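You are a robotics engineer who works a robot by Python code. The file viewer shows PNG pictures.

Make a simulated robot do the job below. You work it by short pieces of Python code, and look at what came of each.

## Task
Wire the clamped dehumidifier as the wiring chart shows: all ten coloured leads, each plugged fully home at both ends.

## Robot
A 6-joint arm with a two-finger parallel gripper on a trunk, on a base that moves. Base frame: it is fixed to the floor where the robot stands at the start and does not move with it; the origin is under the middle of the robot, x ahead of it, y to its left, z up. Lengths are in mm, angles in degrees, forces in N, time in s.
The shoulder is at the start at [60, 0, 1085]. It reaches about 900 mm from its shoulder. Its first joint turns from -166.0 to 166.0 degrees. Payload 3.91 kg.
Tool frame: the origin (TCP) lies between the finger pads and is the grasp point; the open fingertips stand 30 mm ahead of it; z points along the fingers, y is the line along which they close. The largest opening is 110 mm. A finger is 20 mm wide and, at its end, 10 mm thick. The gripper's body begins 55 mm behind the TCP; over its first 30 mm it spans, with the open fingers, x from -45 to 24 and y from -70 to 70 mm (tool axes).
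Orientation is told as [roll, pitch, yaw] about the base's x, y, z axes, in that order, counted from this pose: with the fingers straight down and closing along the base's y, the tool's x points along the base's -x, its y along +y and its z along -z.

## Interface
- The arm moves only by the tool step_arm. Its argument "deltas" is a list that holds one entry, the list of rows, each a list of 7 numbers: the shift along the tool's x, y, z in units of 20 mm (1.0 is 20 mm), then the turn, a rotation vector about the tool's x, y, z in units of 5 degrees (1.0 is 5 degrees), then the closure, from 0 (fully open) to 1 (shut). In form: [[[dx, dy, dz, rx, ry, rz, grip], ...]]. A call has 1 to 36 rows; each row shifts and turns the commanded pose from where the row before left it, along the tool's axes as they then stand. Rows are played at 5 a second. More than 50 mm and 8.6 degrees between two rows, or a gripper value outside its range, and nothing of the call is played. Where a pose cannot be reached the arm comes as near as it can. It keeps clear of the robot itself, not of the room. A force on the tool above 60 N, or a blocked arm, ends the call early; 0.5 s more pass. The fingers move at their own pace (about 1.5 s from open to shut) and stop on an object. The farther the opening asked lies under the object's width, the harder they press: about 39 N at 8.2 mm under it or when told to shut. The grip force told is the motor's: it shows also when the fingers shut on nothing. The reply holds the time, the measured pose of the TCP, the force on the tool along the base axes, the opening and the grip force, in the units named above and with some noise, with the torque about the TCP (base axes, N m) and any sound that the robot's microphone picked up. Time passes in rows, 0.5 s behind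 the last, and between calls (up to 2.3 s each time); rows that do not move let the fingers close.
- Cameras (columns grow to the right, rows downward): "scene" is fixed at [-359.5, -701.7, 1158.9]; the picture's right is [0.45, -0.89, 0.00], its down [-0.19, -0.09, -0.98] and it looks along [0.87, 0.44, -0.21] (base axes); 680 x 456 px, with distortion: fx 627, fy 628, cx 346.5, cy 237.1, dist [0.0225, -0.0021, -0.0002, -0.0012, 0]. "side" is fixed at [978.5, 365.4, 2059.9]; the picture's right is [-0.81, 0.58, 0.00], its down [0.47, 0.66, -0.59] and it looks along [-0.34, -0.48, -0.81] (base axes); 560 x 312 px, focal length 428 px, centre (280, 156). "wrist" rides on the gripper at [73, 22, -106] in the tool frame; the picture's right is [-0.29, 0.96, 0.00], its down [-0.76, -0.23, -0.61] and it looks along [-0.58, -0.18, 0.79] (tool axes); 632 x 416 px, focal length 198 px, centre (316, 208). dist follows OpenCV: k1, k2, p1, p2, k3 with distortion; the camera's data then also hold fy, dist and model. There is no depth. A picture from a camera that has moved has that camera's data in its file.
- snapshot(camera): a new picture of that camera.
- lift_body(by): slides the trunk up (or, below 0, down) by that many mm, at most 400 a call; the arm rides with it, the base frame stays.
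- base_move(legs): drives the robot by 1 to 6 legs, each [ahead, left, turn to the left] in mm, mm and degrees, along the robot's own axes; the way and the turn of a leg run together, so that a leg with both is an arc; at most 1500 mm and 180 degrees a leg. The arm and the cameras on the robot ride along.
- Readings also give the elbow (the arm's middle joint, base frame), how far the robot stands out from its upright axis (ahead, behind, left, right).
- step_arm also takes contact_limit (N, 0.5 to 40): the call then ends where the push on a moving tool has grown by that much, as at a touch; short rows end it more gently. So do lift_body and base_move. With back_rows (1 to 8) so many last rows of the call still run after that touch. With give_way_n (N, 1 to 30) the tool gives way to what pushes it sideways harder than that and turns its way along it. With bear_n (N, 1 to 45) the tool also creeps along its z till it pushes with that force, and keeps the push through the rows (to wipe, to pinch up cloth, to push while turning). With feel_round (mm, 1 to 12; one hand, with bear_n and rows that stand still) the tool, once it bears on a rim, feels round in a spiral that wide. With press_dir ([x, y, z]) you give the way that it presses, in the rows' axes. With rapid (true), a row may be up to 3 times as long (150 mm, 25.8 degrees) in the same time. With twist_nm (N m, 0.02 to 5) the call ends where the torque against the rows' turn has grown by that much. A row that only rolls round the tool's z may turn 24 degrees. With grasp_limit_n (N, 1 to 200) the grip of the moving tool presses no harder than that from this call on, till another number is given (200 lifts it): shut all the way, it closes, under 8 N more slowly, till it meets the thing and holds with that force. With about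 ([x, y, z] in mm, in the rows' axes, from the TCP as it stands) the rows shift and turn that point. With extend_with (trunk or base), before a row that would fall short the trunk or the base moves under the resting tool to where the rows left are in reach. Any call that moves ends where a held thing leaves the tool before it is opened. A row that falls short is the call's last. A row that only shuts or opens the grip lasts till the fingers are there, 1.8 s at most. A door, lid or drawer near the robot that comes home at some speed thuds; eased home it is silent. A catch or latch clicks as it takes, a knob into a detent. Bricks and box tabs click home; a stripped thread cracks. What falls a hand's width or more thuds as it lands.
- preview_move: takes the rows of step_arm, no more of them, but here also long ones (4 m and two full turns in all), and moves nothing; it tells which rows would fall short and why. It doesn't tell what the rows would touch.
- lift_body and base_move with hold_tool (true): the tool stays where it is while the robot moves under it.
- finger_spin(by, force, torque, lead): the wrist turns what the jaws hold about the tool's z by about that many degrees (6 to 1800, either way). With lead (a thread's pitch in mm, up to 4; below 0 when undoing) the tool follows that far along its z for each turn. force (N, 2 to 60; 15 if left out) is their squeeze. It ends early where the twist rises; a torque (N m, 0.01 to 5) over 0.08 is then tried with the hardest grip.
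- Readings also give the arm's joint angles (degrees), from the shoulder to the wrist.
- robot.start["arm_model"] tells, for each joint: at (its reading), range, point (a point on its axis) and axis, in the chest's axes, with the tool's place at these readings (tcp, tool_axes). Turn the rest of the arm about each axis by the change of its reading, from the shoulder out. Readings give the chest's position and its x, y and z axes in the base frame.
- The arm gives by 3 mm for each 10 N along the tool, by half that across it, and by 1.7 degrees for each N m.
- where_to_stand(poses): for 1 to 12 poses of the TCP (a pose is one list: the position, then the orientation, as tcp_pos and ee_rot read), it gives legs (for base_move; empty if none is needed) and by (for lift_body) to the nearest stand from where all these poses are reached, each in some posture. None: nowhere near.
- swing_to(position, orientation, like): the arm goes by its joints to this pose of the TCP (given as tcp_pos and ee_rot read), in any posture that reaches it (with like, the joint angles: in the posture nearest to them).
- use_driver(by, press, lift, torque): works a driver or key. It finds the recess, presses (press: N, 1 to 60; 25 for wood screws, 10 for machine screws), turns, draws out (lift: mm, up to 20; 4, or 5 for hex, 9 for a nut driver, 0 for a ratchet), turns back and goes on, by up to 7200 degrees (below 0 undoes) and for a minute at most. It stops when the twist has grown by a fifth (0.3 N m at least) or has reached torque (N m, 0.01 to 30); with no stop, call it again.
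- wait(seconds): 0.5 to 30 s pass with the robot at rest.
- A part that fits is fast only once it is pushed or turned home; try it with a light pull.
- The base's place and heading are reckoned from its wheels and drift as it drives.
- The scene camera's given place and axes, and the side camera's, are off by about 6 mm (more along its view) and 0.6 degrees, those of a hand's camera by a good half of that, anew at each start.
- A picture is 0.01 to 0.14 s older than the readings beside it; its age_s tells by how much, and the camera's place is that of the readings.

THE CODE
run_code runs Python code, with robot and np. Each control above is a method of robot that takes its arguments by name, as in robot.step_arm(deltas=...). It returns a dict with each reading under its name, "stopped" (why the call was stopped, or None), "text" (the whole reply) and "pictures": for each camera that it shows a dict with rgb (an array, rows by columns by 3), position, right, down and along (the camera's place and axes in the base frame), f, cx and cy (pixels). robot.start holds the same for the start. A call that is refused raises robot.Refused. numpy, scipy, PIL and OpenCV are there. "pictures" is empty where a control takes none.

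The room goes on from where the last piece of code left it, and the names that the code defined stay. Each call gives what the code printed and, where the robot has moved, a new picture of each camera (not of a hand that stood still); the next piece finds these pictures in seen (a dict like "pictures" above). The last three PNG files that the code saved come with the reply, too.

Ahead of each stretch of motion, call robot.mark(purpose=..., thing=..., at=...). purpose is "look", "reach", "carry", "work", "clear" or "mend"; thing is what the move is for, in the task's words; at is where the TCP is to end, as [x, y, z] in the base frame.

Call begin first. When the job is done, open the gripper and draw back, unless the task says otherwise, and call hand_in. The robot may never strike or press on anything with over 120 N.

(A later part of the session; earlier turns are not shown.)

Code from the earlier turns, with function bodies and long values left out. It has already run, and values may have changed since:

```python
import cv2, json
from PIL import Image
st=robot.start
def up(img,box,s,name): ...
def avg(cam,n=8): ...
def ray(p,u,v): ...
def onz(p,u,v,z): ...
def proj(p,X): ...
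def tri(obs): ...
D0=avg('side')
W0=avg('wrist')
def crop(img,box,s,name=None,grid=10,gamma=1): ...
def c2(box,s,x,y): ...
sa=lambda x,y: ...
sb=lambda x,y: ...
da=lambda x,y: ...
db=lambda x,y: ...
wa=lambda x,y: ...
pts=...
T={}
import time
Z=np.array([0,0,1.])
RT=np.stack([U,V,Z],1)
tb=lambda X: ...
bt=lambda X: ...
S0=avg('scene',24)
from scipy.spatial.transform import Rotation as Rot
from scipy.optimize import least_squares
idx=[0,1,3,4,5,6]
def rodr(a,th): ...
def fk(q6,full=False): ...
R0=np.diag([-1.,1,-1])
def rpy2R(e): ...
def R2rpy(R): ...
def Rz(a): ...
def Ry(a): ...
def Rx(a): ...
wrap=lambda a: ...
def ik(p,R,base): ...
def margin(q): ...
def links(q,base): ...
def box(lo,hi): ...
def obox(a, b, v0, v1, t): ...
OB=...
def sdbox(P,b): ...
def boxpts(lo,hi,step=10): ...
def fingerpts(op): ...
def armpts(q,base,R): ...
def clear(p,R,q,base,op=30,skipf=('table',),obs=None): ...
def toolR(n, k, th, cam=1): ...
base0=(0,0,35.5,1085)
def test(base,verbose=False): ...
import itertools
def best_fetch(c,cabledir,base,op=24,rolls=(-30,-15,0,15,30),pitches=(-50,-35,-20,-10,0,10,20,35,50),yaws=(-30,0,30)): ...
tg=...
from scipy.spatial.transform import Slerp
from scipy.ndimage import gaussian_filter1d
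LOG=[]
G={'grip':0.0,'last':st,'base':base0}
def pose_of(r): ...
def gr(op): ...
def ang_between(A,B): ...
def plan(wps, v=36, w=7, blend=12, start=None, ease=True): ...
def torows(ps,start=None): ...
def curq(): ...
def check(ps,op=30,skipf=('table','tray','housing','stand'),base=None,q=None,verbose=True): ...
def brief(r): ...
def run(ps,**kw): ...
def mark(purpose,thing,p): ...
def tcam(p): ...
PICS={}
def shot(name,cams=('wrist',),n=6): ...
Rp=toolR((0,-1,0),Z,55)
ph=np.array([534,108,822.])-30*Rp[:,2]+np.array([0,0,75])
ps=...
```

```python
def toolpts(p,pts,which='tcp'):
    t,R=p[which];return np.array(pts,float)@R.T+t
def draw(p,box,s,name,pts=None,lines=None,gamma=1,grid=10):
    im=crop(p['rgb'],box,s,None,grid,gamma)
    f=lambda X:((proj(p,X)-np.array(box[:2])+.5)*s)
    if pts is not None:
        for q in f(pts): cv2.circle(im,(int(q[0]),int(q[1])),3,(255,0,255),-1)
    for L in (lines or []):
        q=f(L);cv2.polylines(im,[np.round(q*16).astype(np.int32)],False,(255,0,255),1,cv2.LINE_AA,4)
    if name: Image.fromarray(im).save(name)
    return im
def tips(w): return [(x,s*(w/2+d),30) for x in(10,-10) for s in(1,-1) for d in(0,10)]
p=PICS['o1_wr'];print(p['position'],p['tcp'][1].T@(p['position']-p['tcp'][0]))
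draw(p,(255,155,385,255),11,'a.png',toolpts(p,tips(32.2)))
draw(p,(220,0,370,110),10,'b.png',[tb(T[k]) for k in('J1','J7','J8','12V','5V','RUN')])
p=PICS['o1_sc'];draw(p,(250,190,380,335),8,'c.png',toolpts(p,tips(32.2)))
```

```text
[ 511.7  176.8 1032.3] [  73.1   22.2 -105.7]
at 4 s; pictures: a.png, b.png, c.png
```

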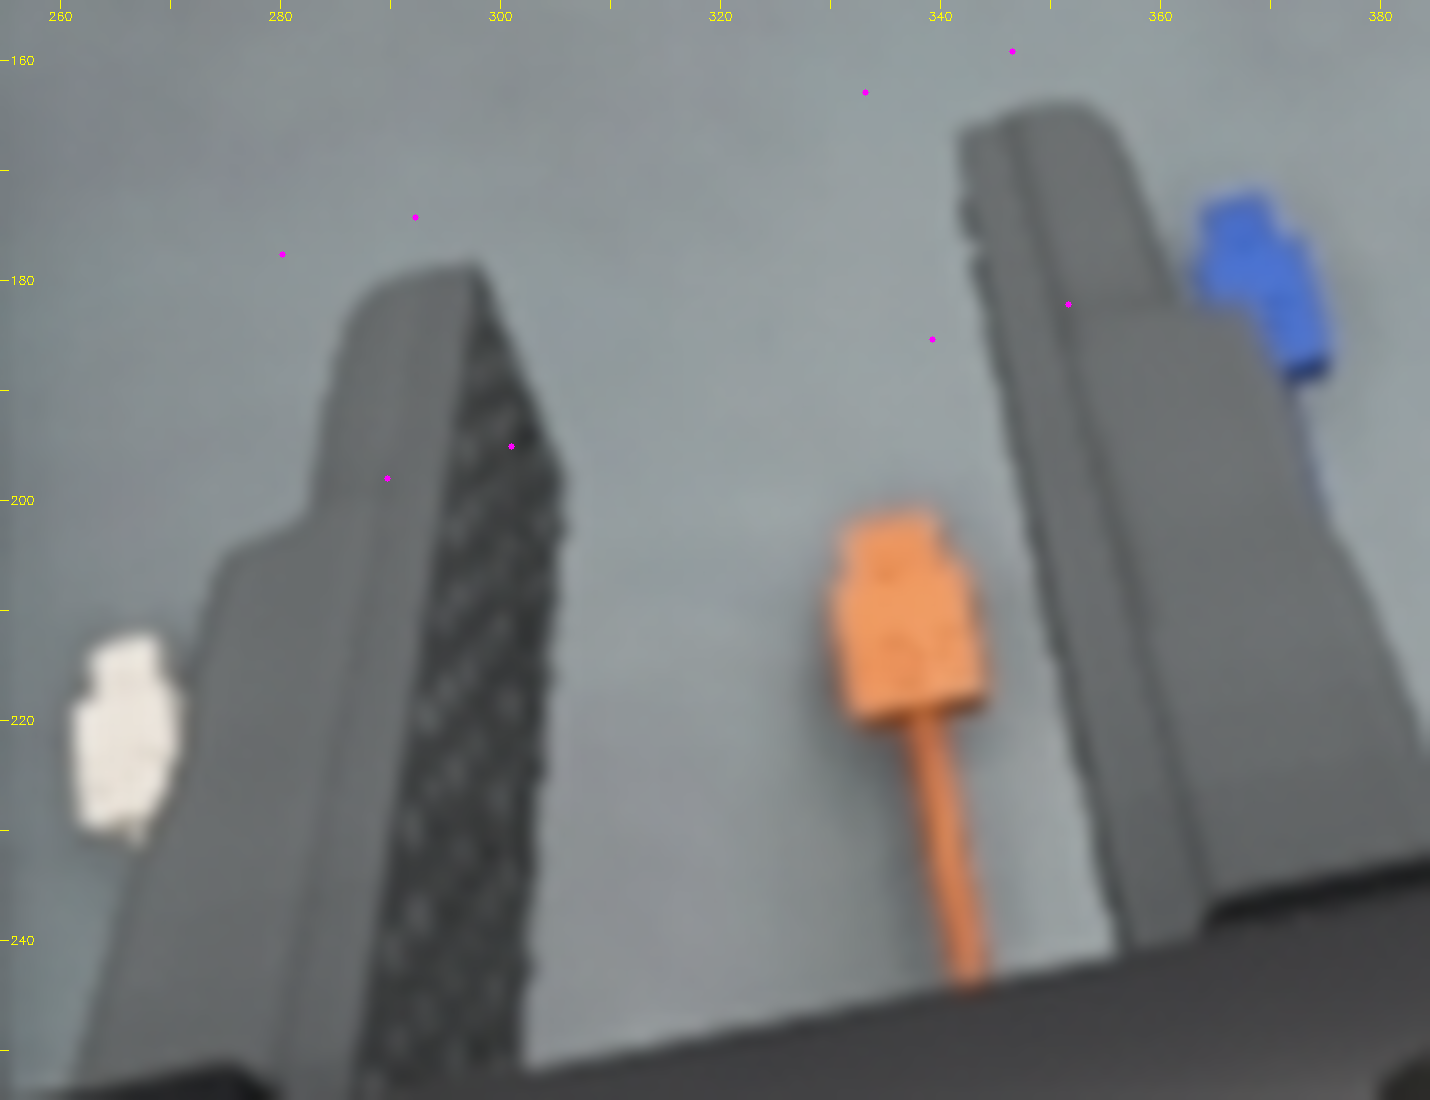

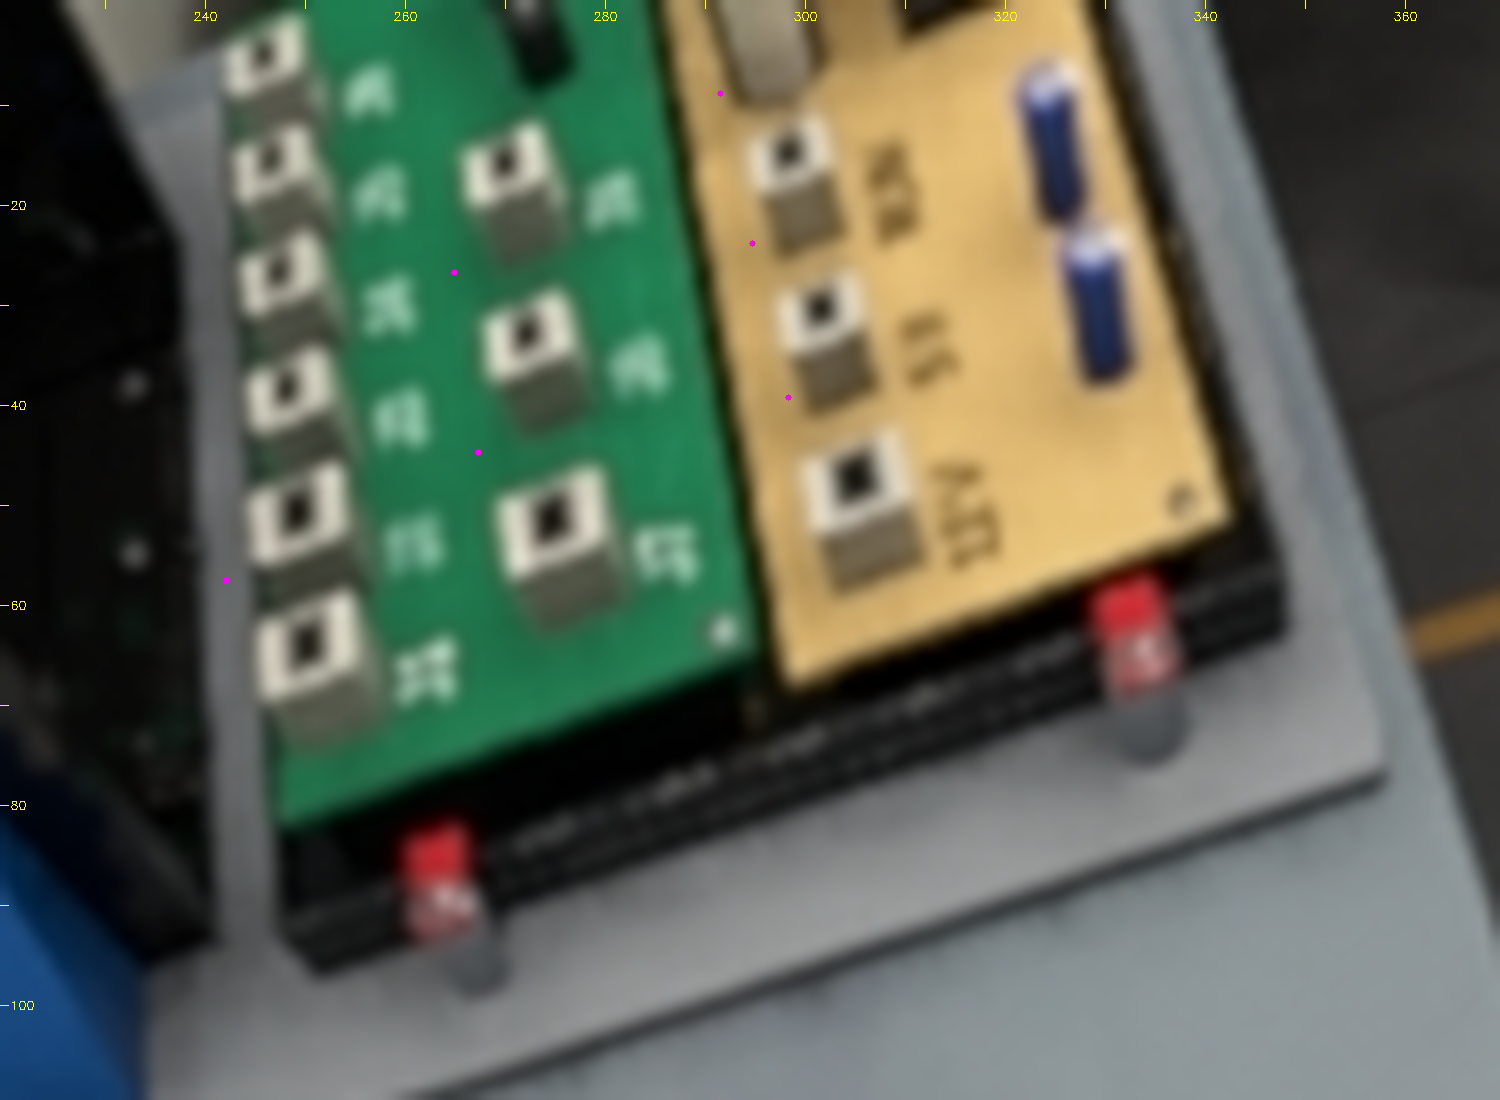

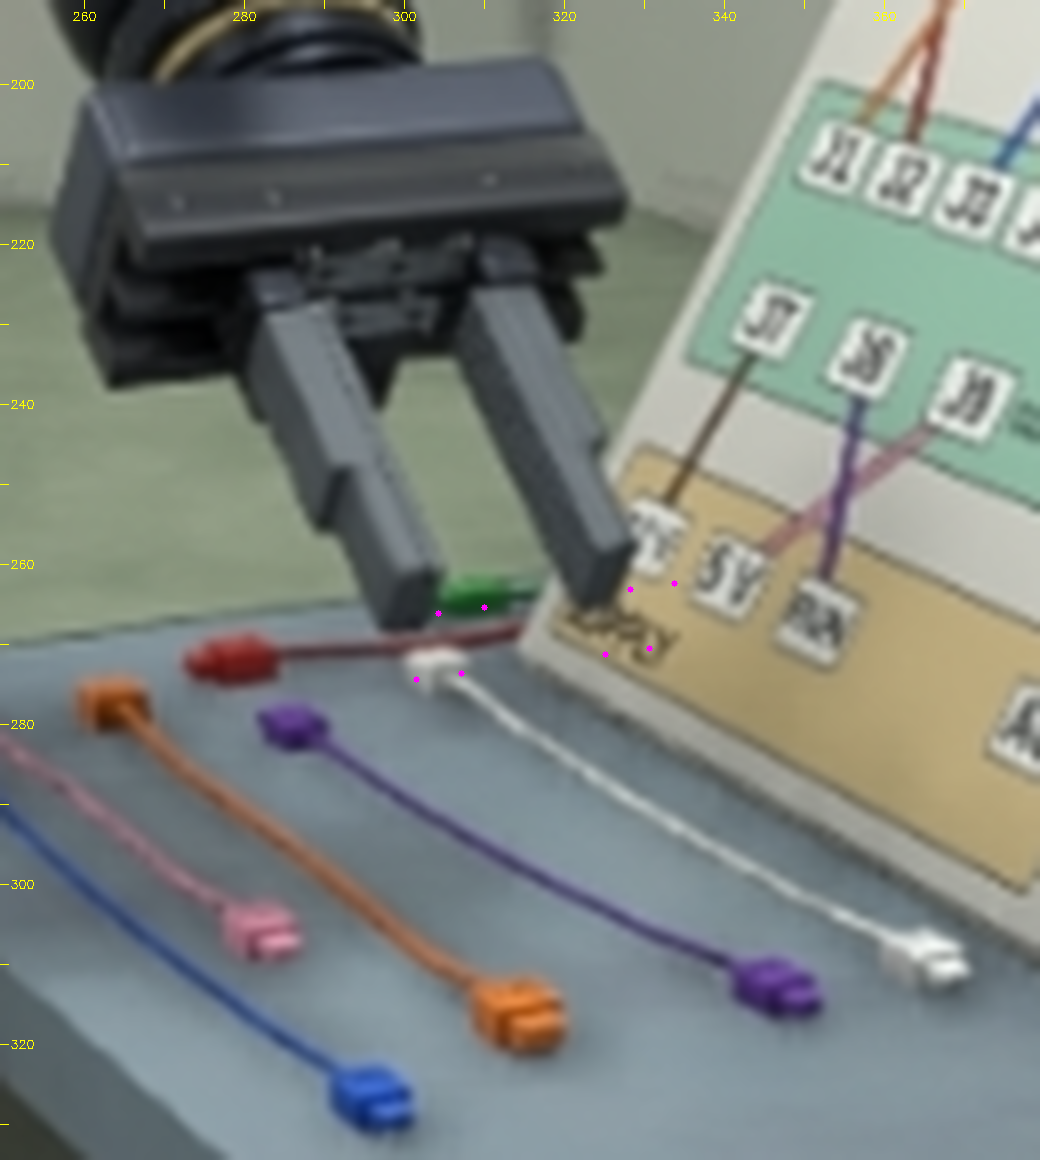

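```python
p=PICS['start_wr']
a=draw(p,(215,180,285,250),10,None,toolpts(p,tips(110)),gamma=.7);b=draw(p,(370,125,440,195),10,None,toolpts(p,tips(110)),gamma=.7)
Image.fromarray(np.hstack([a,b])).save('a.png')
p=PICS['start_sc'];draw(p,(210,125,340,180),11,'b.png',toolpts(p,tips(110)))
p=PICS['o1_wr'];draw(p,(90,0,260,140),8,'c.png',gamma=.7)
```

```text
at 4 s; pictures: a.png, b.png, c.png
```

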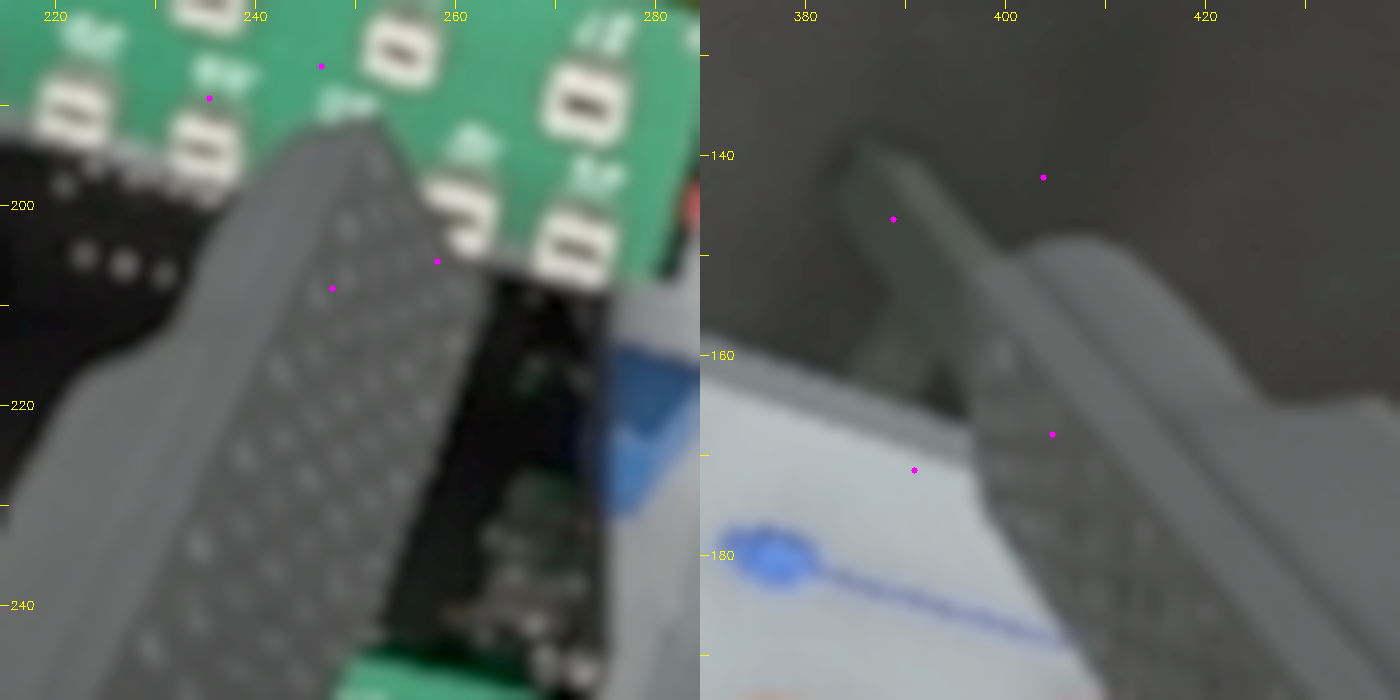

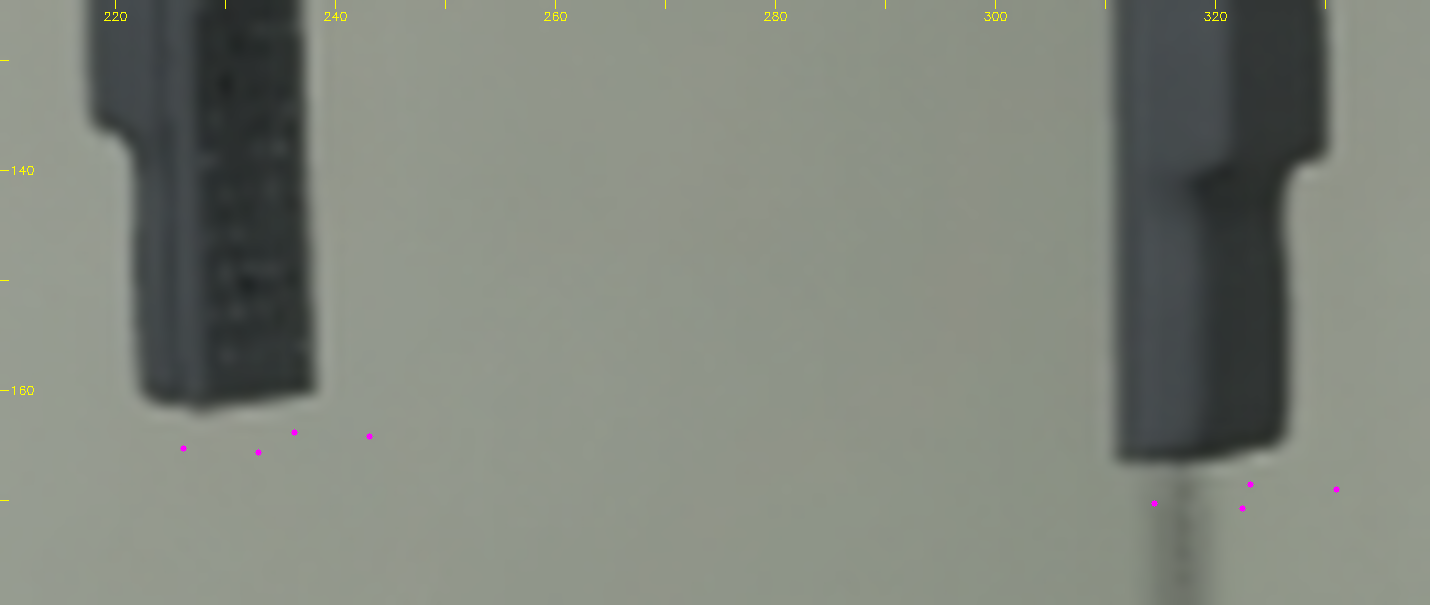

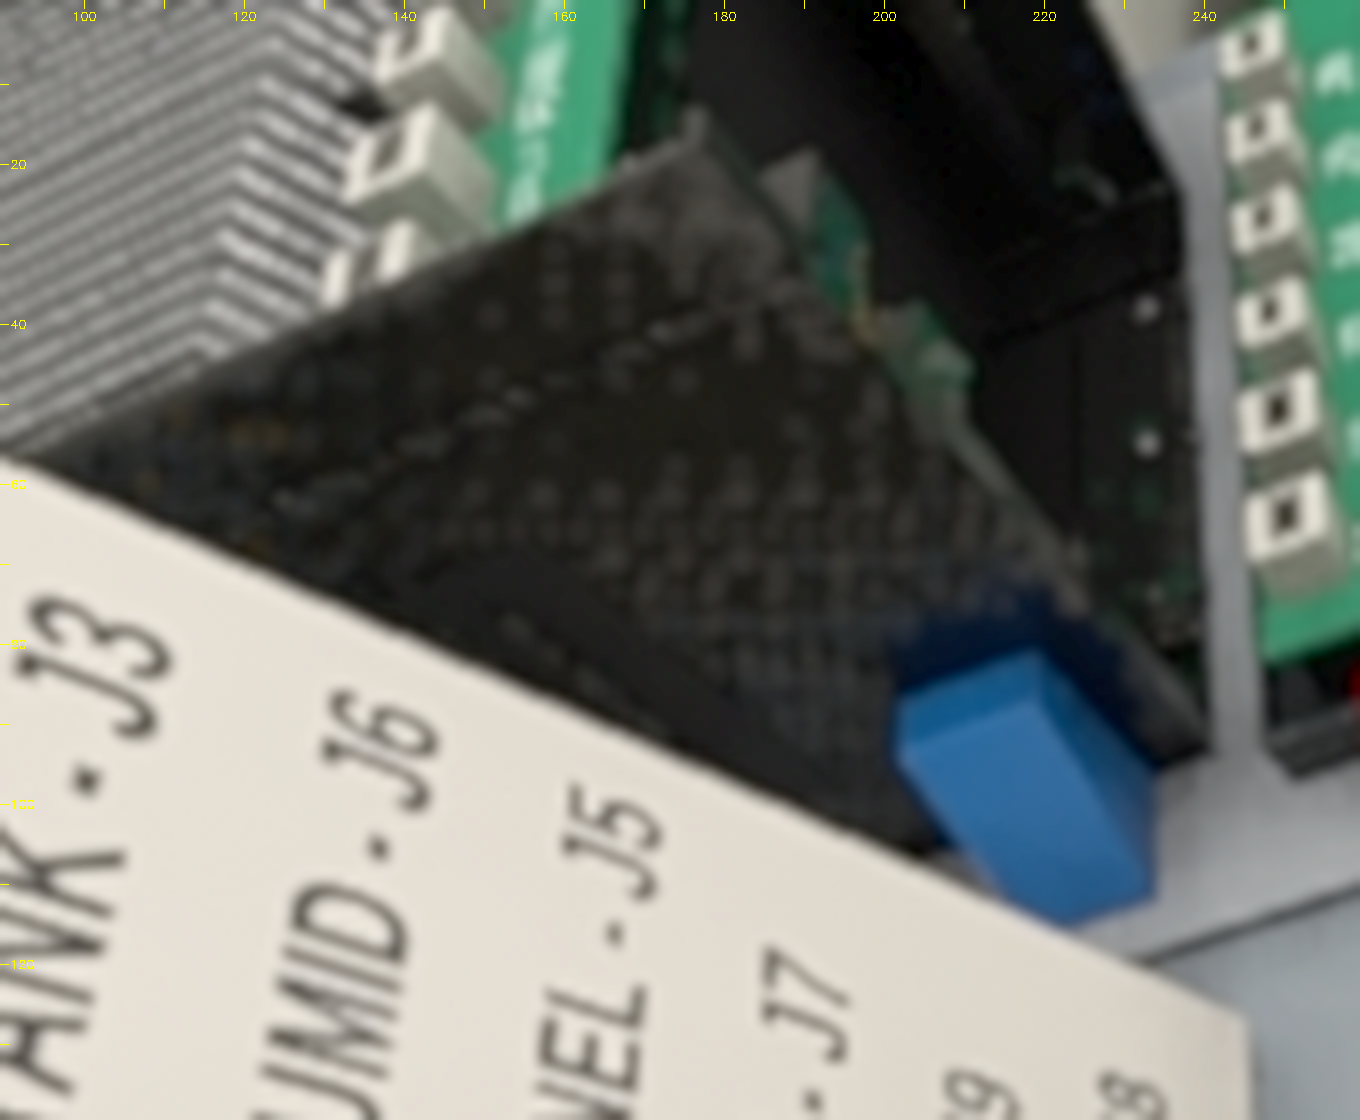

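```python
def camR(p):
    M=np.stack([p['right'],p['down'],p['along']],1);u,_,vt=np.linalg.svd(M);return u@vt
RM=np.diag([-1.,1,-1]).T@camR(W0)   # start: tool straight down
RM=camR({'right':[-0.2903,0.957,0],'down':[-0.7602,-0.2306,-0.6074],'along':[-0.5813,-0.1763,0.7944]})
TM=np.array([73.,22.15,-106])
def tool_of(p):
    R=camR(p)@RM.T;return p['position']-R@TM,R
for k in('start_wr','o1_wr'):
    t,R=tool_of(PICS[k]);print(k,t,PICS[k]['tcp'][0],PICS[k]['cmd'][0],ang_between(R,PICS[k]['tcp'][1]),ang_between(R,PICS[k]['cmd'][1]))
OBS=[]  # (pic, name or ('tool',pose pic,xyz), u, v, sigma)
def ob(pic,box,s,d,sig=.5):
    for k,(x,y) in d.items(): OBS.append((pic,k)+c2(box,s,x,y)+(sig,))
names={id(S0):'start_sc',id(D0):'start_si',id(W0):'start_wr'}
for k,o in pts.items():
    for p,u,v in o:
        nm='start_sc' if p['rgb'].shape[0]==456 else 'start_si' if p['rgb'].shape[0]==312 else 'start_wr'
        OBS.append((nm,k,u,v,.7 if k[-1] in'AB' or k in('red1','green1') else .5))
ob('o1_wr',(220,0),10,{'J1':(309,645),'J2':(299,514),'J3':(287,390),'J4':(280,273),'J5':(272,162),'J6':(265,55),'J7':(552,521),'J8':(527,336),'J9':(506,164),'12V':(857,480),'5V':(821,310),'RUN':(790,155),'supFL':(1233,521),'supBL':(789,690),'ctlBL':(279,830),'ctlFL':(757,654),'plateFL':(1385,766)})
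ob('o1_wr',(90,0),8,{'COOL2':(397,157),'chartBR':(1245,1018)})
ob('o1_wr',(255,155),11,{'orangeA':(905,615),'whiteA':(125,745),'blueA':(1262,290)},1)
ob('start_sc',(375,330),9,{'J2':(768,153),'J3':(896,224),'J4':(1032,295),'J5':(1176,377),'supBR':(1083,833)})
ob('start_sc',(490,258),10,{'COOL2':(330,179),'FAN':(478,231),'TANK':(638,283),'HUMID':(805,345),'PANEL':(982,408)},.7)
ob('start_sc',(330,235),4,{'supFL':(86,516),'supFR':(457,812),'ctlBR':(889,662),'ctlFR':(681,727)})
ob('start_si',(225,62),12,{'J2':(538,685),'J3':(539,614),'J4':(540,545),'J5':(541,479),'COOL2':(172,516),'FAN':(179,448),'TANK':(184,379),'HUMID':(189,312),'PANEL':(194,247),'supFL':(980,842),'supBL':(755,842),'ctlBL':(491,828),'ctlFL':(745,828)})
ob('start_wr',(150,80),5,{'J5':(362,556),'J4':(428,574),'J2':(553,611),'PANEL':(232,833),'supFR':(222,194),'supFL':(734,365),'supBL':(695,501),'supBR':(225,363),'ctlBR':(222,522),'plateFL':(823,347)})
def tk(pose,x,y): return ('tool',pose,x,y)
ob('start_wr',(215,180),10,{tk('start_wr',10,-55):(376,114),tk('start_wr',-10,-55):(492,292)},.7)
ob('start_wr',(370,125),10,{tk('start_wr',10,55):(258,268),tk('start_wr',-10,55):(282,515)},.8)
ob('o1_wr',(255,155),11,{tk('o1_wr',10,-16.1):(480,258),tk('o1_wr',-10,-16.1):(567,478),tk('o1_wr',10,16.1):(953,130)},.7)
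ob('start_sc',(210,125),11,{tk('start_wr',10,55):(205,412),tk('start_wr',-10,55):(317,394),tk('start_wr',10,-55):(1115,463)},.6)
ob('o1_sc',(250,190),8,{tk('o1_wr',10,-16.1):(594,552),tk('o1_wr',10,16.1):(440,568),tk('o1_wr',-10,16.1):(421,628),tk('o1_wr',-10,-16.1):(570,606)},.8)
CAL={'wr':np.zeros(6),'sc':np.zeros(6),'si':np.zeros(6),'fin':np.array([0,0,0.])}
def corr(p,d,e=None):
    R=camR(p);q=dict(p);R2=R@Rot.from_rotvec(np.radians(d[3:])).as_matrix();t=p['position']+R@d[:3]
    if e is not None:
        c=tool_of(p)[0];E=Rot.from_rotvec(np.radians(e[3:])).as_matrix();R2=E@R2;t=c+E@(t-c)+e[:3]
    q['position']=t;q['right'],q['down'],q['along']=R2.T;return q
LM={k:tb(v) for k,v in T.items()};PE={}
def bundle(verbose=True,psig=(.5,.1)):
    cnt={}
    for o in OBS:
        if isinstance(o[1],str): cnt.setdefault(o[1],[]).append(o)
    ks=[k for k in cnt if len(set(o[0] for o in cnt[k]))>1];wp=sorted({o[0] for o in OBS if o[0].endswith('wr')})
    for k in ks:
        if k not in LM: LM[k]=tri([(PICS[o[0]],o[2],o[3]) for o in cnt[k]])[0]
    use=[o for o in OBS if not isinstance(o[1],str) or o[1] in ks];bypic={}
    for o in use: bypic.setdefault(o[0],[]).append(o)
    x0=np.concatenate([CAL['wr'],CAL['sc'],CAL['si'],CAL['fin']]+[PE.get(k,np.zeros(6)) for k in wp]+[LM[k] for k in ks])
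    def unpack(x):
        c={'wr':x[:6],'sc':x[6:12],'si':x[12:18],'fin':x[18:21]};pe={k:x[21+6*i:27+6*i] for i,k in enumerate(wp)};o=21+6*len(wp)
        return c,pe,{k:x[o+3*i:o+3*i+3] for i,k in enumerate(ks)}
    TL={k:tool_of(PICS[k]) for k in PICS if k.endswith('wr')}
    def res(x,detail=False):
        c,pe,lm=unpack(x);out=[];det=[]
        for pic,os in bypic.items():
            p=corr(PICS[pic],c[pic[-2:]],pe.get(pic));X=[]
            for o in os:
                if isinstance(o[1],str): X.append(lm[o[1]])
                else:
                    t,R=TL[o[1][1]];e=pe.get(o[1][1],np.zeros(6));f=c['fin']
                    X.append(t+e[:3]+Rot.from_rotvec(np.radians(e[3:])).as_matrix()@R@np.array([o[1][2]+np.sign(o[1][2])*f[0],o[1][3]+np.sign(o[1][3])*f[1],30+f[2]]))
            d=proj(p,X)-np.array([o[2:4] for o in os]);out.append((d/np.array([o[4] for o in os])[:,None]).ravel())
            det+=[(pic,o[1],dd) for o,dd in zip(os,d)]
        out+=[c['wr']/[3.5,3.5,3.5,.4,.4,.4],c['sc']/[6,6,12,.6,.6,.6],c['si']/[6,6,12,.6,.6,.6],c['fin']/[.5,.7,.5]]+[pe[k]/([psig[0]]*3+[psig[1]]*3) for k in wp]
        for k in ks:
            if k in PRI: out.append((lm[k]-PRI[k][0])/PRI[k][1])
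        for grp,ax,sg in SAME:
            g=[lm[k][ax] for k in grp if k in lm];out.append((np.array(g)-np.mean(g))/sg)
        return det if detail else np.concatenate(out)
    s=least_squares(res,x0,loss='soft_l1',f_scale=2);c,pe,lm=unpack(s.x);CAL.update(c);PE.update(pe);LM.update(lm)
    det=res(s.x,True)
    if verbose:
        with np.printoptions(precision=2):
            print(CAL);print('rms',np.sqrt(np.mean([d[2]@d[2] for d in det])/2));print([d for d in det if np.abs(d[2]).max()>1.2]);print(PE)
    return ks
PRI={};HS=['COOL1','COOL2','FAN','TANK','HUMID','PANEL','MAINS'];JS=['J%d'%i for i in range(1,10)];SS=['12V','5V','RUN','AC']
SAME=[(HS,2,.3),(JS,2,.2),(SS,2,.2)]
ks=bundle()
for k in ks: print(k,LM[k])
```

```text
start_wr [ 385.5 -101.9 1112.5] [ 383.8 -101.7 1114. ] [ 383.8 -101.7 1114. ] 0.09709043651985662 0.09709043651985662
o1_wr [533.1 131.9 911.6] [533.  132.1 911.6] [534.  132.6 914.2] 0.1104138657473766 0.3601743339001747
{'wr': array([-4.41, -3.24,  0.62, -0.21, -0.27, -0.25]), 'sc': array([ 1.52,  0.66, -2.46, -0.44,  0.39,  0.12]), 'si': array([-2.07,  2.25,  0.05, -0.46,  0.48,  0.19]), 'fin': array([-0.18,  0.68, -0.01])}
rms 0.21701418440959358
[]
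{'o1_wr': array([ 0.03, -0.01,  0.11,  0.01,  0.01,  0.03]), 'start_wr': array([-0.05,  0.01, -0.09, -0.  , -0.  ,  0.  ])}
blueA [488.2  77.4 803.8]
orangeA [533.7 104.9 804.7]
purpleA [589.4  97.2 803.4]
whiteA [626.2  98.5 804.1]
pinkA [507.7 179.9 804.6]
blueB [491.5 333.  803.4]
orangeB [542.6 360.1 804.5]
pinkB [510.7 405.9 803.8]
purpleB [575.2 322.5 803.2]
whiteB [628.  352.7 803. ]
red1 [585.4 382.7 804.2]
green1 [665.8 412.9 803.1]
tabcorner [459.5 441.2 797.9]
AC [ 526.9 -303.2  830.8]
12V [ 527.9 -141.7  830.8]
5V [ 527.7 -179.7  830.8]
RUN [ 527.3 -217.6  830.7]
J7 [ 573.  -148.3  836.6]
J8 [ 572.4 -190.1  836.6]
J9 [ 572.1 -232.3  836.6]
J1 [ 613.9 -142.8  836.6]
J6 [ 612.8 -287.8  836.6]
COOL1 [ 720.1 -140.5  917.6]
MAINS [ 719.4 -307.7  917.5]
chartBR [648.9 -64.  803.5]
chartTR [ 798.4  -65.8 1063.3]
chartTL [ 802.2  354.9 1062.4]
chartBL [653.1 354.8 804.2]
tabc2 [ 451.7 -380.7  804.6]
J2 [ 614.1 -171.5  836.6]
J3 [ 613.9 -200.8  836.6]
J4 [ 613.6 -229.5  836.7]
J5 [ 613.3 -258.6  836.7]
supFL [ 477.8 -120.8  821.1]
supBL [ 545.6 -121.4  819.8]
ctlBL [ 627.4 -124.1  825. ]
ctlFL [ 548.6 -125.   823.8]
plateFL [464.  -86.8 803.7]
COOL2 [ 720.8 -168.1  917.7]
supBR [ 543.2 -321.7  820.3]
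FAN [ 720.8 -195.6  917.7]
TANK [ 720.9 -223.6  917.7]
HUMID [ 720.3 -251.8  917.7]
PANEL [ 720.1 -279.9  917.7]
supFR [ 475.6 -321.4  820.5]
ctlBR [ 622.9 -323.7  826.9]
at 4 s; pictures: none, as the robot has not moved
```

```python
def cam(k): return corr(PICS[k],CAL[k[-2:]],PE.get(k))
def sync(r=None):
    p=tcam((r or G['last'])['pictures']['wrist']) if (r or G['last']).get('pictures',{}).get('wrist') is not None else tcam(robot.snapshot(camera='wrist')['pictures']['wrist'])
    return tool_of(p)
def here(): return tool_of(tcam(robot.snapshot(camera='wrist')['pictures']['wrist']))
ZT=799.5
OB.update({'table':box((455,-385,770),(975,441,ZT)),'counter':box((-600,442,770),(975,1100,ZT)),'wall':box((975,-2000,0),(1100,2000,2500)),
'chart':obox((650,801),(801,1064),-66,356,5),'stand':box((650,-64,799),(838,355,803)),'standleg':obox((833,801),(790,1040),20,275,5),
'housing':box((697,-338,799),(955,-110,922)),'hwallL':box((643,-116,799),(955,-108,928)),'hwallR':box((643,-341,799),(955,-333,928)),
'tray':box((470,-326,799),(634,-116,827)),'trafo':box((485,-288,799),(538,-243,853))})
G['cmd']=here()
ph=np.array([533.7,106,ZT+8.2])-30*Rp[:,2]+np.array([0,0,25])
ps=plan([(ph,Rp,gr(30))],v=25)
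if check(ps):
    r=run(ps);p=shot('o2',('wrist','scene'));print(tool_of(p)[0]-ph,ang_between(tool_of(p)[1],Rp))
    a=crop(p['rgb'],(285,150,375,240),9);b=crop(PICS['o2_sc']['rgb'],(280,280,340,340),13.5);Image.fromarray(np.hstack([a,b])).save('a.png')
    crop(p['rgb'],(200,0,370,110),8,'b.png')
```

```text
rows 5 margin 29 maxjump 2 clear (45.1, 'body-table', 4) qend [  7.   71.7  63.5 -46.5  82.5 -38.7]
t 5.3 tcp [534.7 130.  851.1] err [ 1.  -0.6  1.2] 0.22 F [ 0.4 -0.1 -0.1] w 30.6 0.1 stop None ["joints allow a turn about the tool's z of: [210.0, -130.0]"]
[-0.4  0.2 -0.4] 0.24077358963409332
at 5 s; pictures: scene, wrist, side, a.png, b.png
```

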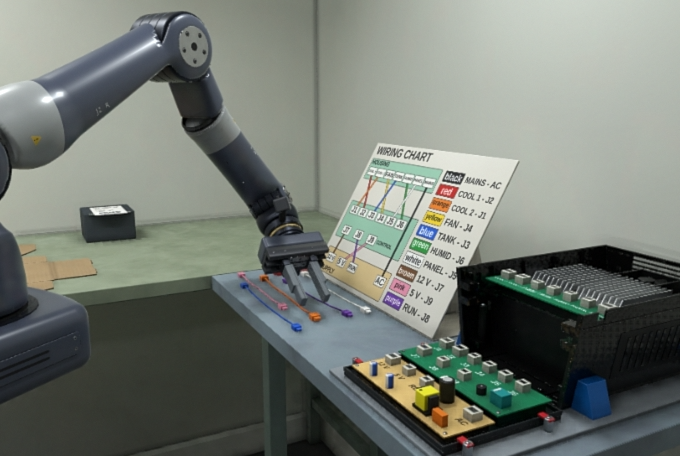

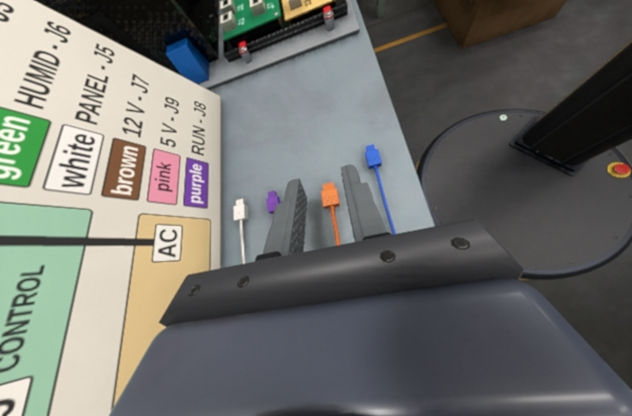

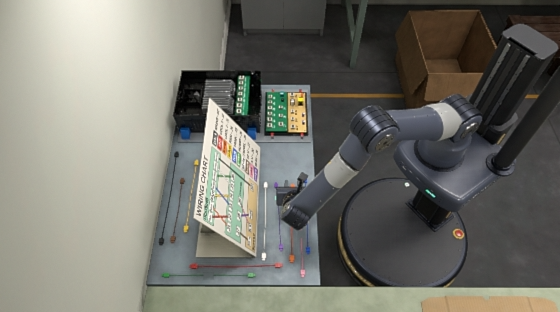

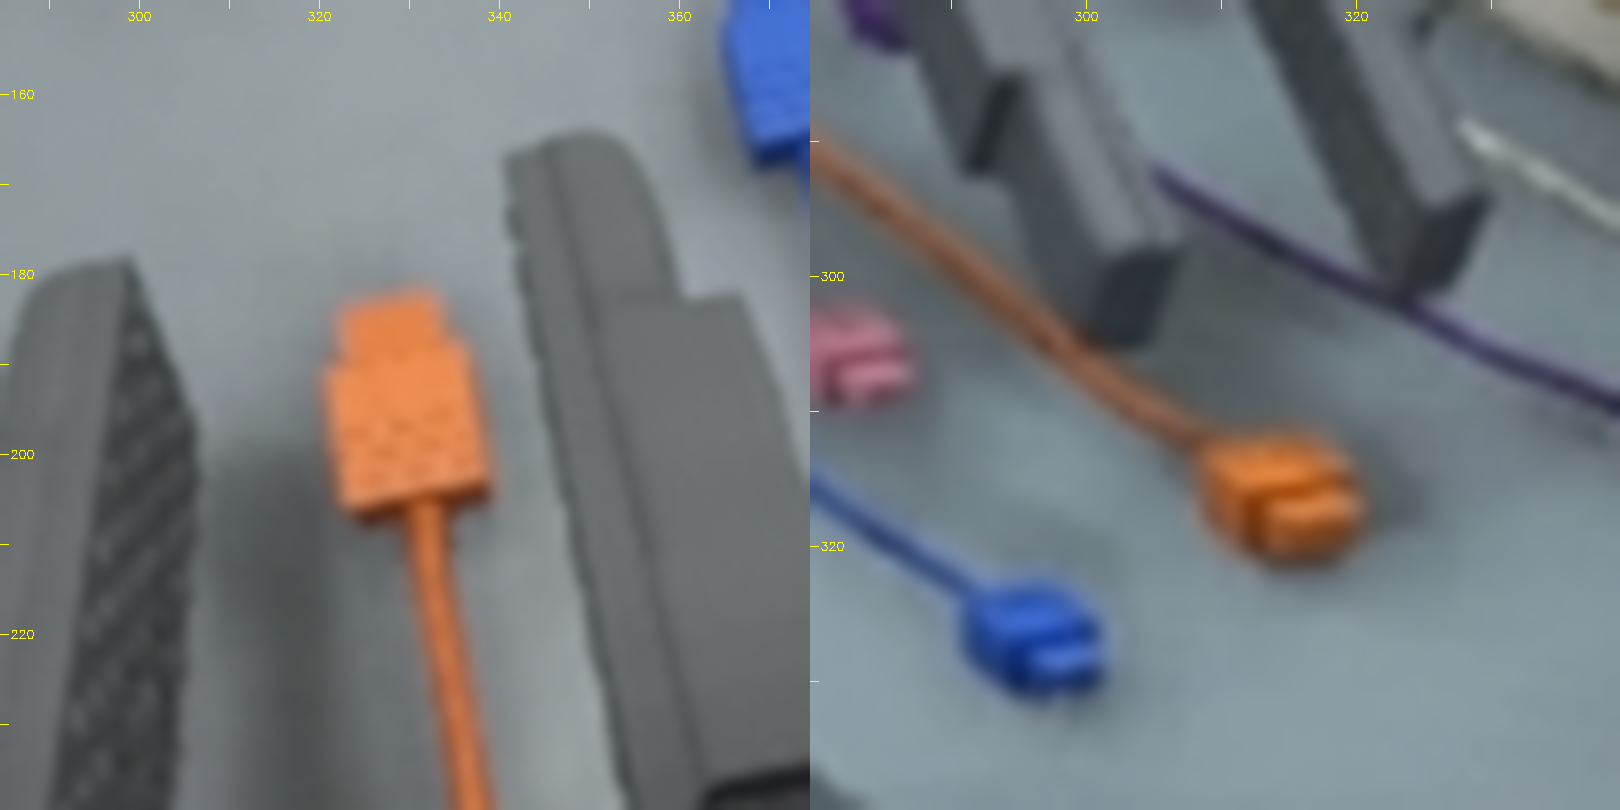

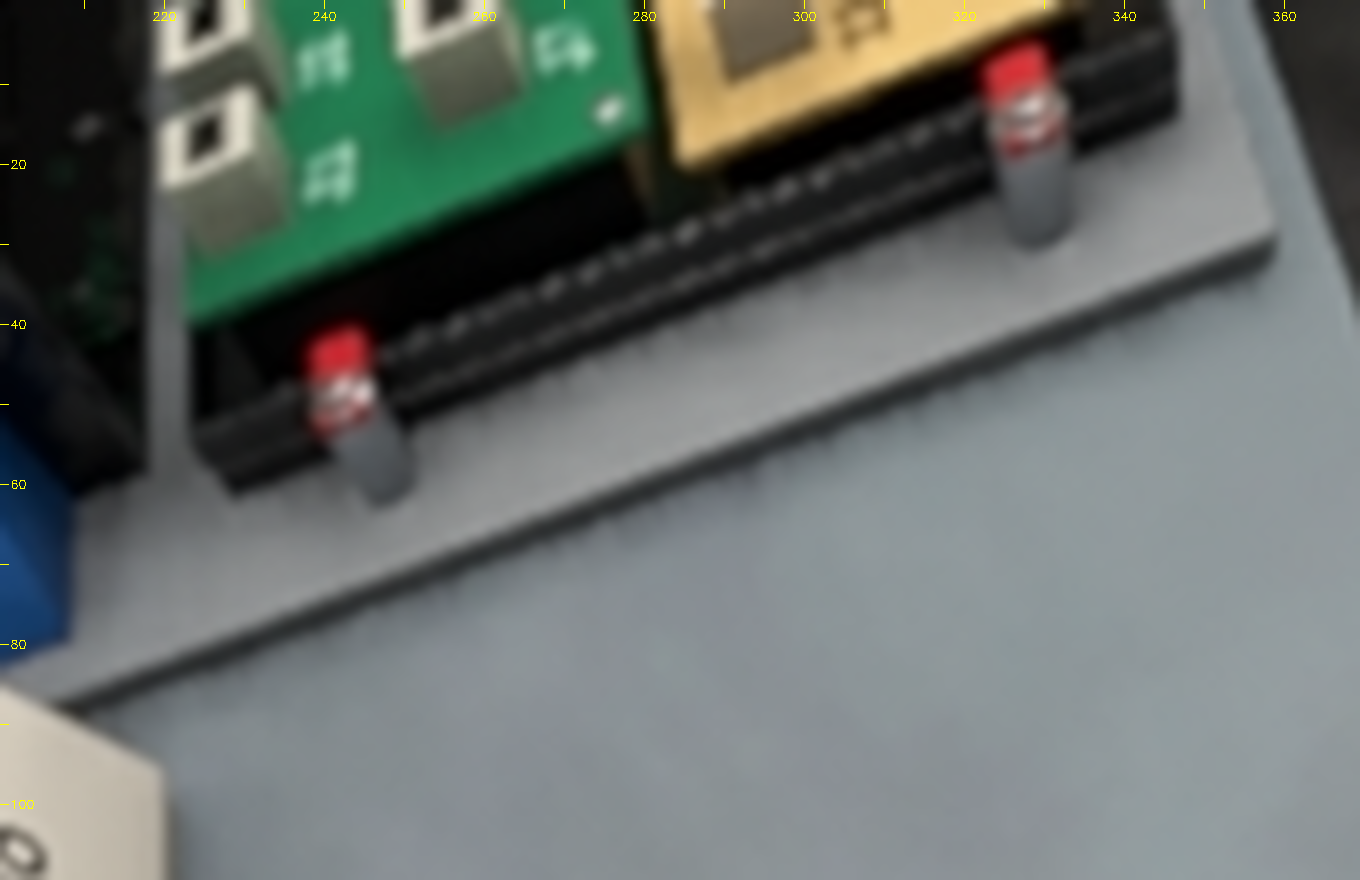

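```python
ob('o2_wr',(200,0),8,{'J1':(208,135),'supBL':(684,168),'ctlBL':(190,330),'ctlFL':(648,128),'plateFL':(1277,232),'chartBR':(166,768)})
ob('o2_wr',(285,150),9,{tk('o2_wr',10,-15):(131,255),tk('o2_wr',-10,-15):(202,437),tk('o2_wr',10,15):(501,155)},.7)
ob('o2_sc',(280,280),13.5,{tk('o2_wr',10,15):(1183-810,243),tk('o2_wr',-10,15):(1155-810,345),tk('o2_wr',10,-15):(1425-810,207),tk('o2_wr',-10,-15):(1397-810,300)},.8)
ks=bundle()
def raysof(p,box,ss):
    x0,y0,x1,y1=box;us=x0-.5+(np.arange((x1-x0)*ss)+.5)/ss;vs=y0-.5+(np.arange((y1-y0)*ss)+.5)/ss
    uu,vv=np.meshgrid(us,vs);fy=p.get('fy',p['f'])
    if 'dist' in p:
        K=np.array([[p['f'],0,p['cx']],[0,fy,p['cy']],[0,0,1.]]);xy=cv2.undistortPoints(np.stack([uu.ravel(),vv.ravel()],1)[:,None],K,np.array(p['dist'],float))[:,0]
    else: xy=np.stack([(uu.ravel()-p['cx'])/p['f'],(vv.ravel()-p['cy'])/fy],1)
    return (p['along']+xy[:,:1]*p['right']+xy[:,1:]*p['down']).astype(np.float64),uu.shape
def cast(o,D,boxes):
    tb_=np.full(len(D),1e9);lab=np.zeros(len(D),int)
    for i,(c,h,R) in enumerate(boxes):
        oo=(o-c)@R;dd=D@R;dd=np.where(np.abs(dd)<1e-9,1e-9,dd);t1=(-h-oo)/dd;t2=(h-oo)/dd
        tn=np.minimum(t1,t2);ax=tn.argmax(1);tn=tn.max(1);tf=np.maximum(t1,t2).min(1)
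        m=(tn<tf)&(tn>0)&(tn<tb_);tb_[m]=tn[m];lab[m]=1+3*i+ax[m]
    return lab
# plug frame: origin at the shoulder (body/nose junction), axes (n, w, k)
def plugboxes(c,R,d,cable=8):
    L,W,H,l,w,h,r=d
    B=[(c-R[:,0]*L/2,np.array([L,W,H])/2,R),(c+R[:,0]*l/2,np.array([l,w,h])/2,R)]
    if cable: B.append((c-R[:,0]*(L+cable/2),np.array([cable/2,r*.92,r*.85]),R))
    return B
def boxlines(b):
    c,h,R=b;s=np.array([[-1,-1],[1,-1],[1,1],[-1,1],[-1,-1]]);L=[]
    for z in(-1,1): L.append(c+(np.c_[s,np.full(5,z)]*h)@R.T)
    for a in s[:4]: L.append(c+(np.array([[*a,-1],[*a,1]])*h)@R.T)
    return L
def alpha(p,box,mode,col=None):
    x0,y0,x1,y1=box;I=p['rgb'][y0:y1,x0:x1].astype(float);return I
class View:
    def __init__(s,p,c,rad=17,ss=4,blur=.75):
        q=proj(p,c)[0];k=rad*p['f']/((c-p['position'])@p['along'])*1.15+2
        s.box=(max(0,int(q[0]-k)),max(0,int(q[1]-k)),min(p['rgb'].shape[1],int(q[0]+k)+1),min(p['rgb'].shape[0],int(q[1]+k)+1));s.p=p;s.ss=ss;s.blur=blur
        s.D,s.sh=raysof(p,s.box,ss);x0,y0,x1,y1=s.box;s.I=p['rgb'][y0:y1,x0:x1].astype(float);s.mask=None
    def cover(s,boxes):
        lab=cast(s.p['position'],s.D,boxes).reshape(s.sh);h,w=s.I.shape[:2];C=[]
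        for i in range(3*len(boxes)+1):
            m=(lab==i).astype(np.float32);C.append(cv2.resize(cv2.GaussianBlur(m,(0,0),s.blur*s.ss),(w,h),interpolation=cv2.INTER_AREA) if m.any() else np.zeros((h,w),np.float32))
        return np.stack(C,-1)
    def setmask(s,boxes,nplug,grow=2.5):
        lab=cast(s.p['position'],s.D,boxes).reshape(s.sh);h,w=s.I.shape[:2]
        m=cv2.resize(((lab>0)&(lab<=3*nplug)).astype(np.float32),(w,h),interpolation=cv2.INTER_AREA)>.3
        s.mask=cv2.distanceTransform((~m).astype(np.uint8),cv2.DIST_L2,5)<=grow
    def res(s,boxes):
        C=s.cover(boxes)[s.mask].astype(float);yy,xx=np.nonzero(s.mask);xx=(xx-xx.mean())/10;yy=(yy-yy.mean())/10
        A=np.c_[C,C[:,0]*xx,C[:,0]*yy];I=s.I[s.mask]
        co=np.linalg.solve(A.T@A+1e-3*np.eye(A.shape[1]),A.T@I);return (A@co-I).ravel()/6
def gn(f,x0,step,it=8,prior=None):
    x=np.array(x0,float);step=np.array(step,float)*np.ones(len(x))
    F=lambda x:np.concatenate([f(x)]+([prior(x)] if prior else []))
    rob=lambda r:np.sum(2*(np.sqrt(1+(r/2)**2)-1))
    r=F(x);lam=1e-3
    for i in range(it):
        J=np.stack([(F(x+e)-F(x-e))/2 for e in np.diag(step)],1);w=1/np.sqrt(1+(r/2)**2);H=J.T@(J*w[:,None]);g=J.T@(r*w);ok=False
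        for t in range(5):
            d=-np.linalg.solve(H+lam*np.diag(np.diag(H))+1e-9*np.eye(len(x)),g);r2=F(x+d*step)
            if rob(r2)<rob(r): x=x+d*step;r=r2;lam/=3;ok=True;break
            lam*=8
        if not ok or np.abs(d).max()<.08: break
    return x,np.sqrt(np.mean(r**2))
def flatR(yaw): return Rz(yaw)
def fit_flat_dims(pics,c0,yaw0,d0,it=3):
    x=np.array([*c0,yaw0,*d0],float);Vs=[View(cam(k),np.array(c0)+Rz(yaw0)[:,0]*-4) for k in pics]
    bx=lambda x:plugboxes(x[:3],flatR(x[3]),x[4:])
    for j in range(it):
        for v in Vs: v.setmask(bx(x),2)
        x,e=gn(lambda x:np.concatenate([v.res(bx(x)) for v in Vs]),x,[.25]*3+[1.5]+[.3]*6+[.15],6,prior=lambda x:(x[4:]-d0)/2)
    return x,e,Vs,bx(x)
def show(Vs,boxes,name,size=420):
    ims=[]
    for v in Vs:
        s=size/(v.box[3]-v.box[1]);im=draw(v.p,v.box,s,None,lines=[l for b in boxes for l in boxlines(b)],grid=0);ims.append(im[:size-1])
    im=np.hstack(ims)
    if name: Image.fromarray(im).save(name)
    return im
t0=time.time()
xo,e,Vs,B=fit_flat_dims(['o2_wr','o1_wr','start_sc'],[533.5,101,804.5],-90,np.array([16,14,9,7,9.5,5,1.5]));print(np.round(xo,2).tolist(),e);a=show(Vs,B,None,360)
xb,e,Vs,B=fit_flat_dims(['o2_wr','start_sc'],[488,73,803.5],-90,np.array([15,11,8,6,7,4,1.1]));print(np.round(xb,2).tolist(),e);b=show(Vs,B,None,360)
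xw,e,Vs,B=fit_flat_dims(['o2_wr','start_sc'],[626,94,803.5],-90,np.array([15,11,8,6,7,4,1.1]));print(np.round(xw,2).tolist(),e);c=show(Vs,B,None,360)
Image.fromarray(a).save('a.png');Image.fromarray(np.hstack([b,c])).save('b.png');print(time.time()-t0)
```

```text
{'wr': array([-4.58, -3.16,  0.51, -0.18, -0.2 , -0.3 ]), 'sc': array([ 2.52,  0.33, -1.95, -0.46,  0.29,  0.16]), 'si': array([-1.56,  2.73,  0.47, -0.45,  0.49,  0.1 ]), 'fin': array([-0.2 ,  0.82, -0.01])}
rms 0.2304642692282234
[]
{'o1_wr': array([-0.34,  0.12,  0.04,  0.03,  0.03,  0.02]), 'start_wr': array([-0.16, -0.  , -0.09, -0.  ,  0.02, -0.01]), 'o2_wr': array([ 0.51, -0.12,  0.06, -0.  , -0.01,  0.03])}
[533.5, 100.91, 802.61, -91.92, 15.01, 13.89, 8.72, 6.58, 9.92, 5.78, 1.79] 1.2338796674763883
[488.27, 72.7, 802.01, -91.08, 14.99, 11.41, 6.86, 6.41, 7.2, 3.82, 1.65] 0.9896911345924884
[626.25, 93.08, 802.95, -90.56, 15.49, 12.22, 4.88, 6.8, 8.54, 1.19, 0.91] 1.1211545964879672
32.807496547698975
at 5 s; pictures: a.png, b.png
```

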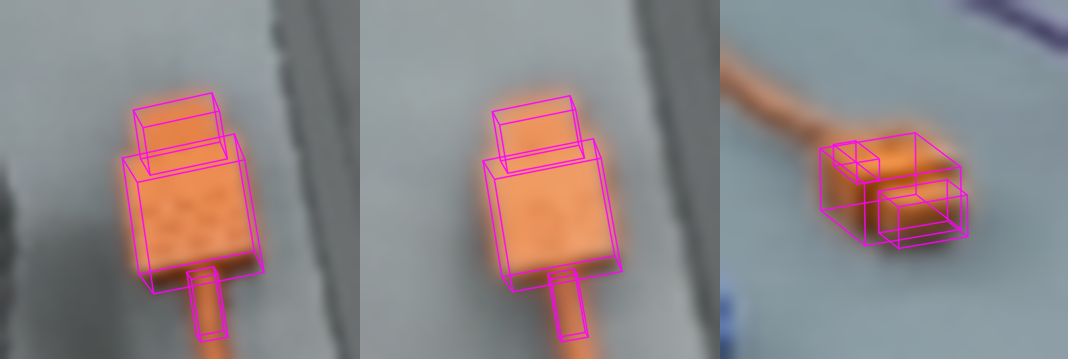

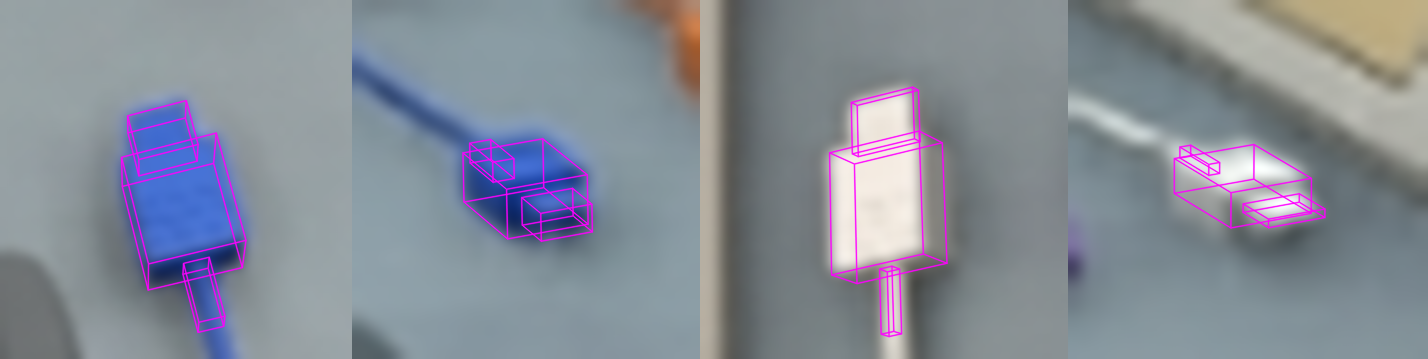

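```python
ZT=798.4
DM={'M':np.array([15,14,9,6.8,10,5.6,1.6]),'S':np.array([15,11.5,7.4,6.8,7.4,3.9,1.2])}
def grasp_pose(c,Rpl,th,H,back=8.0,lift=1.0,cam_=1):
    n,k=Rpl[:,0],Rpl[:,2];R=toolR(n,k,th,cam_)
    C1=c-back*n-(H/2-lift)*k;return C1+10*cam_*R[:,0]-30*R[:,2],R
def hold(n=1,g=None):
    p,R=G['cmd'];return [(p,R,G['grip'] if g is None else g)]*n
def line(p1,R1,steps,g=None):
    # rows of given lengths (fractions) from the commanded pose
    p0,R0_=G['cmd'];f=np.cumsum(steps)/np.sum(steps);sl=Slerp([0,1],Rot.from_matrix([R0_,R1]));g0=G['grip'];g=g0 if g is None else g
    return [(p0+(p1-p0)*min(a,1),sl(min(a,1)).as_matrix(),g0+(g-g0)*min(a,1)) for a in f]
co=np.array([533.5,100.9,ZT+4.5]);Ro=Rz(-91.9)
pg,Rg=grasp_pose(co,Ro,55,9,8.2,1.0);print(pg)
G['cmd']=here()
mark('reach','orange lead',pg)
r=run(line(pg,Rg,[4,5,5,4,3,2,1,.7,.5],gr(24))+[(pg,Rg,gr(24))]*2,contact_limit=3)
t,R=here();print(t-pg,ang_between(R,Rg))
p=shot('o3',('wrist','scene'))
Vs=[View(cam('o3_wr'),co+[0,4,0],24),View(cam('o3_sc'),co+[0,4,0],24)]
def fingerboxes(t,R,w):
    w=w/2+.8
    return [(t+R@np.array([0,s*(w+4.6),15.]),np.array([9.8,4.6,15]),R) for s in(1,-1)]+[(t+R@np.array([0,s*(w+7.5),-27.]),np.array([9.8,7.5,27]),R) for s in(1,-1)]
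show(Vs,plugboxes(co,Ro,DM['M'])+fingerboxes(t,R,24)[:2],'a.png',500)
```

```text
[534.4 127.9 824.8]
t 7.7 tcp [535.4 127.9 827.2] err [ 1.  -0.1  2.4] 0.06 F [-0.7 -0.2  0.6] w 25.3 0.0 stop None ['mean force: [-0.07, 0.03, 0.05]', "joints allow a turn about the tool's z of: [210.0, -130.0]"]
[-0.1  0.6  1.2] 0.21122243546312
at 8 s; pictures: scene, wrist, side, a.png
```

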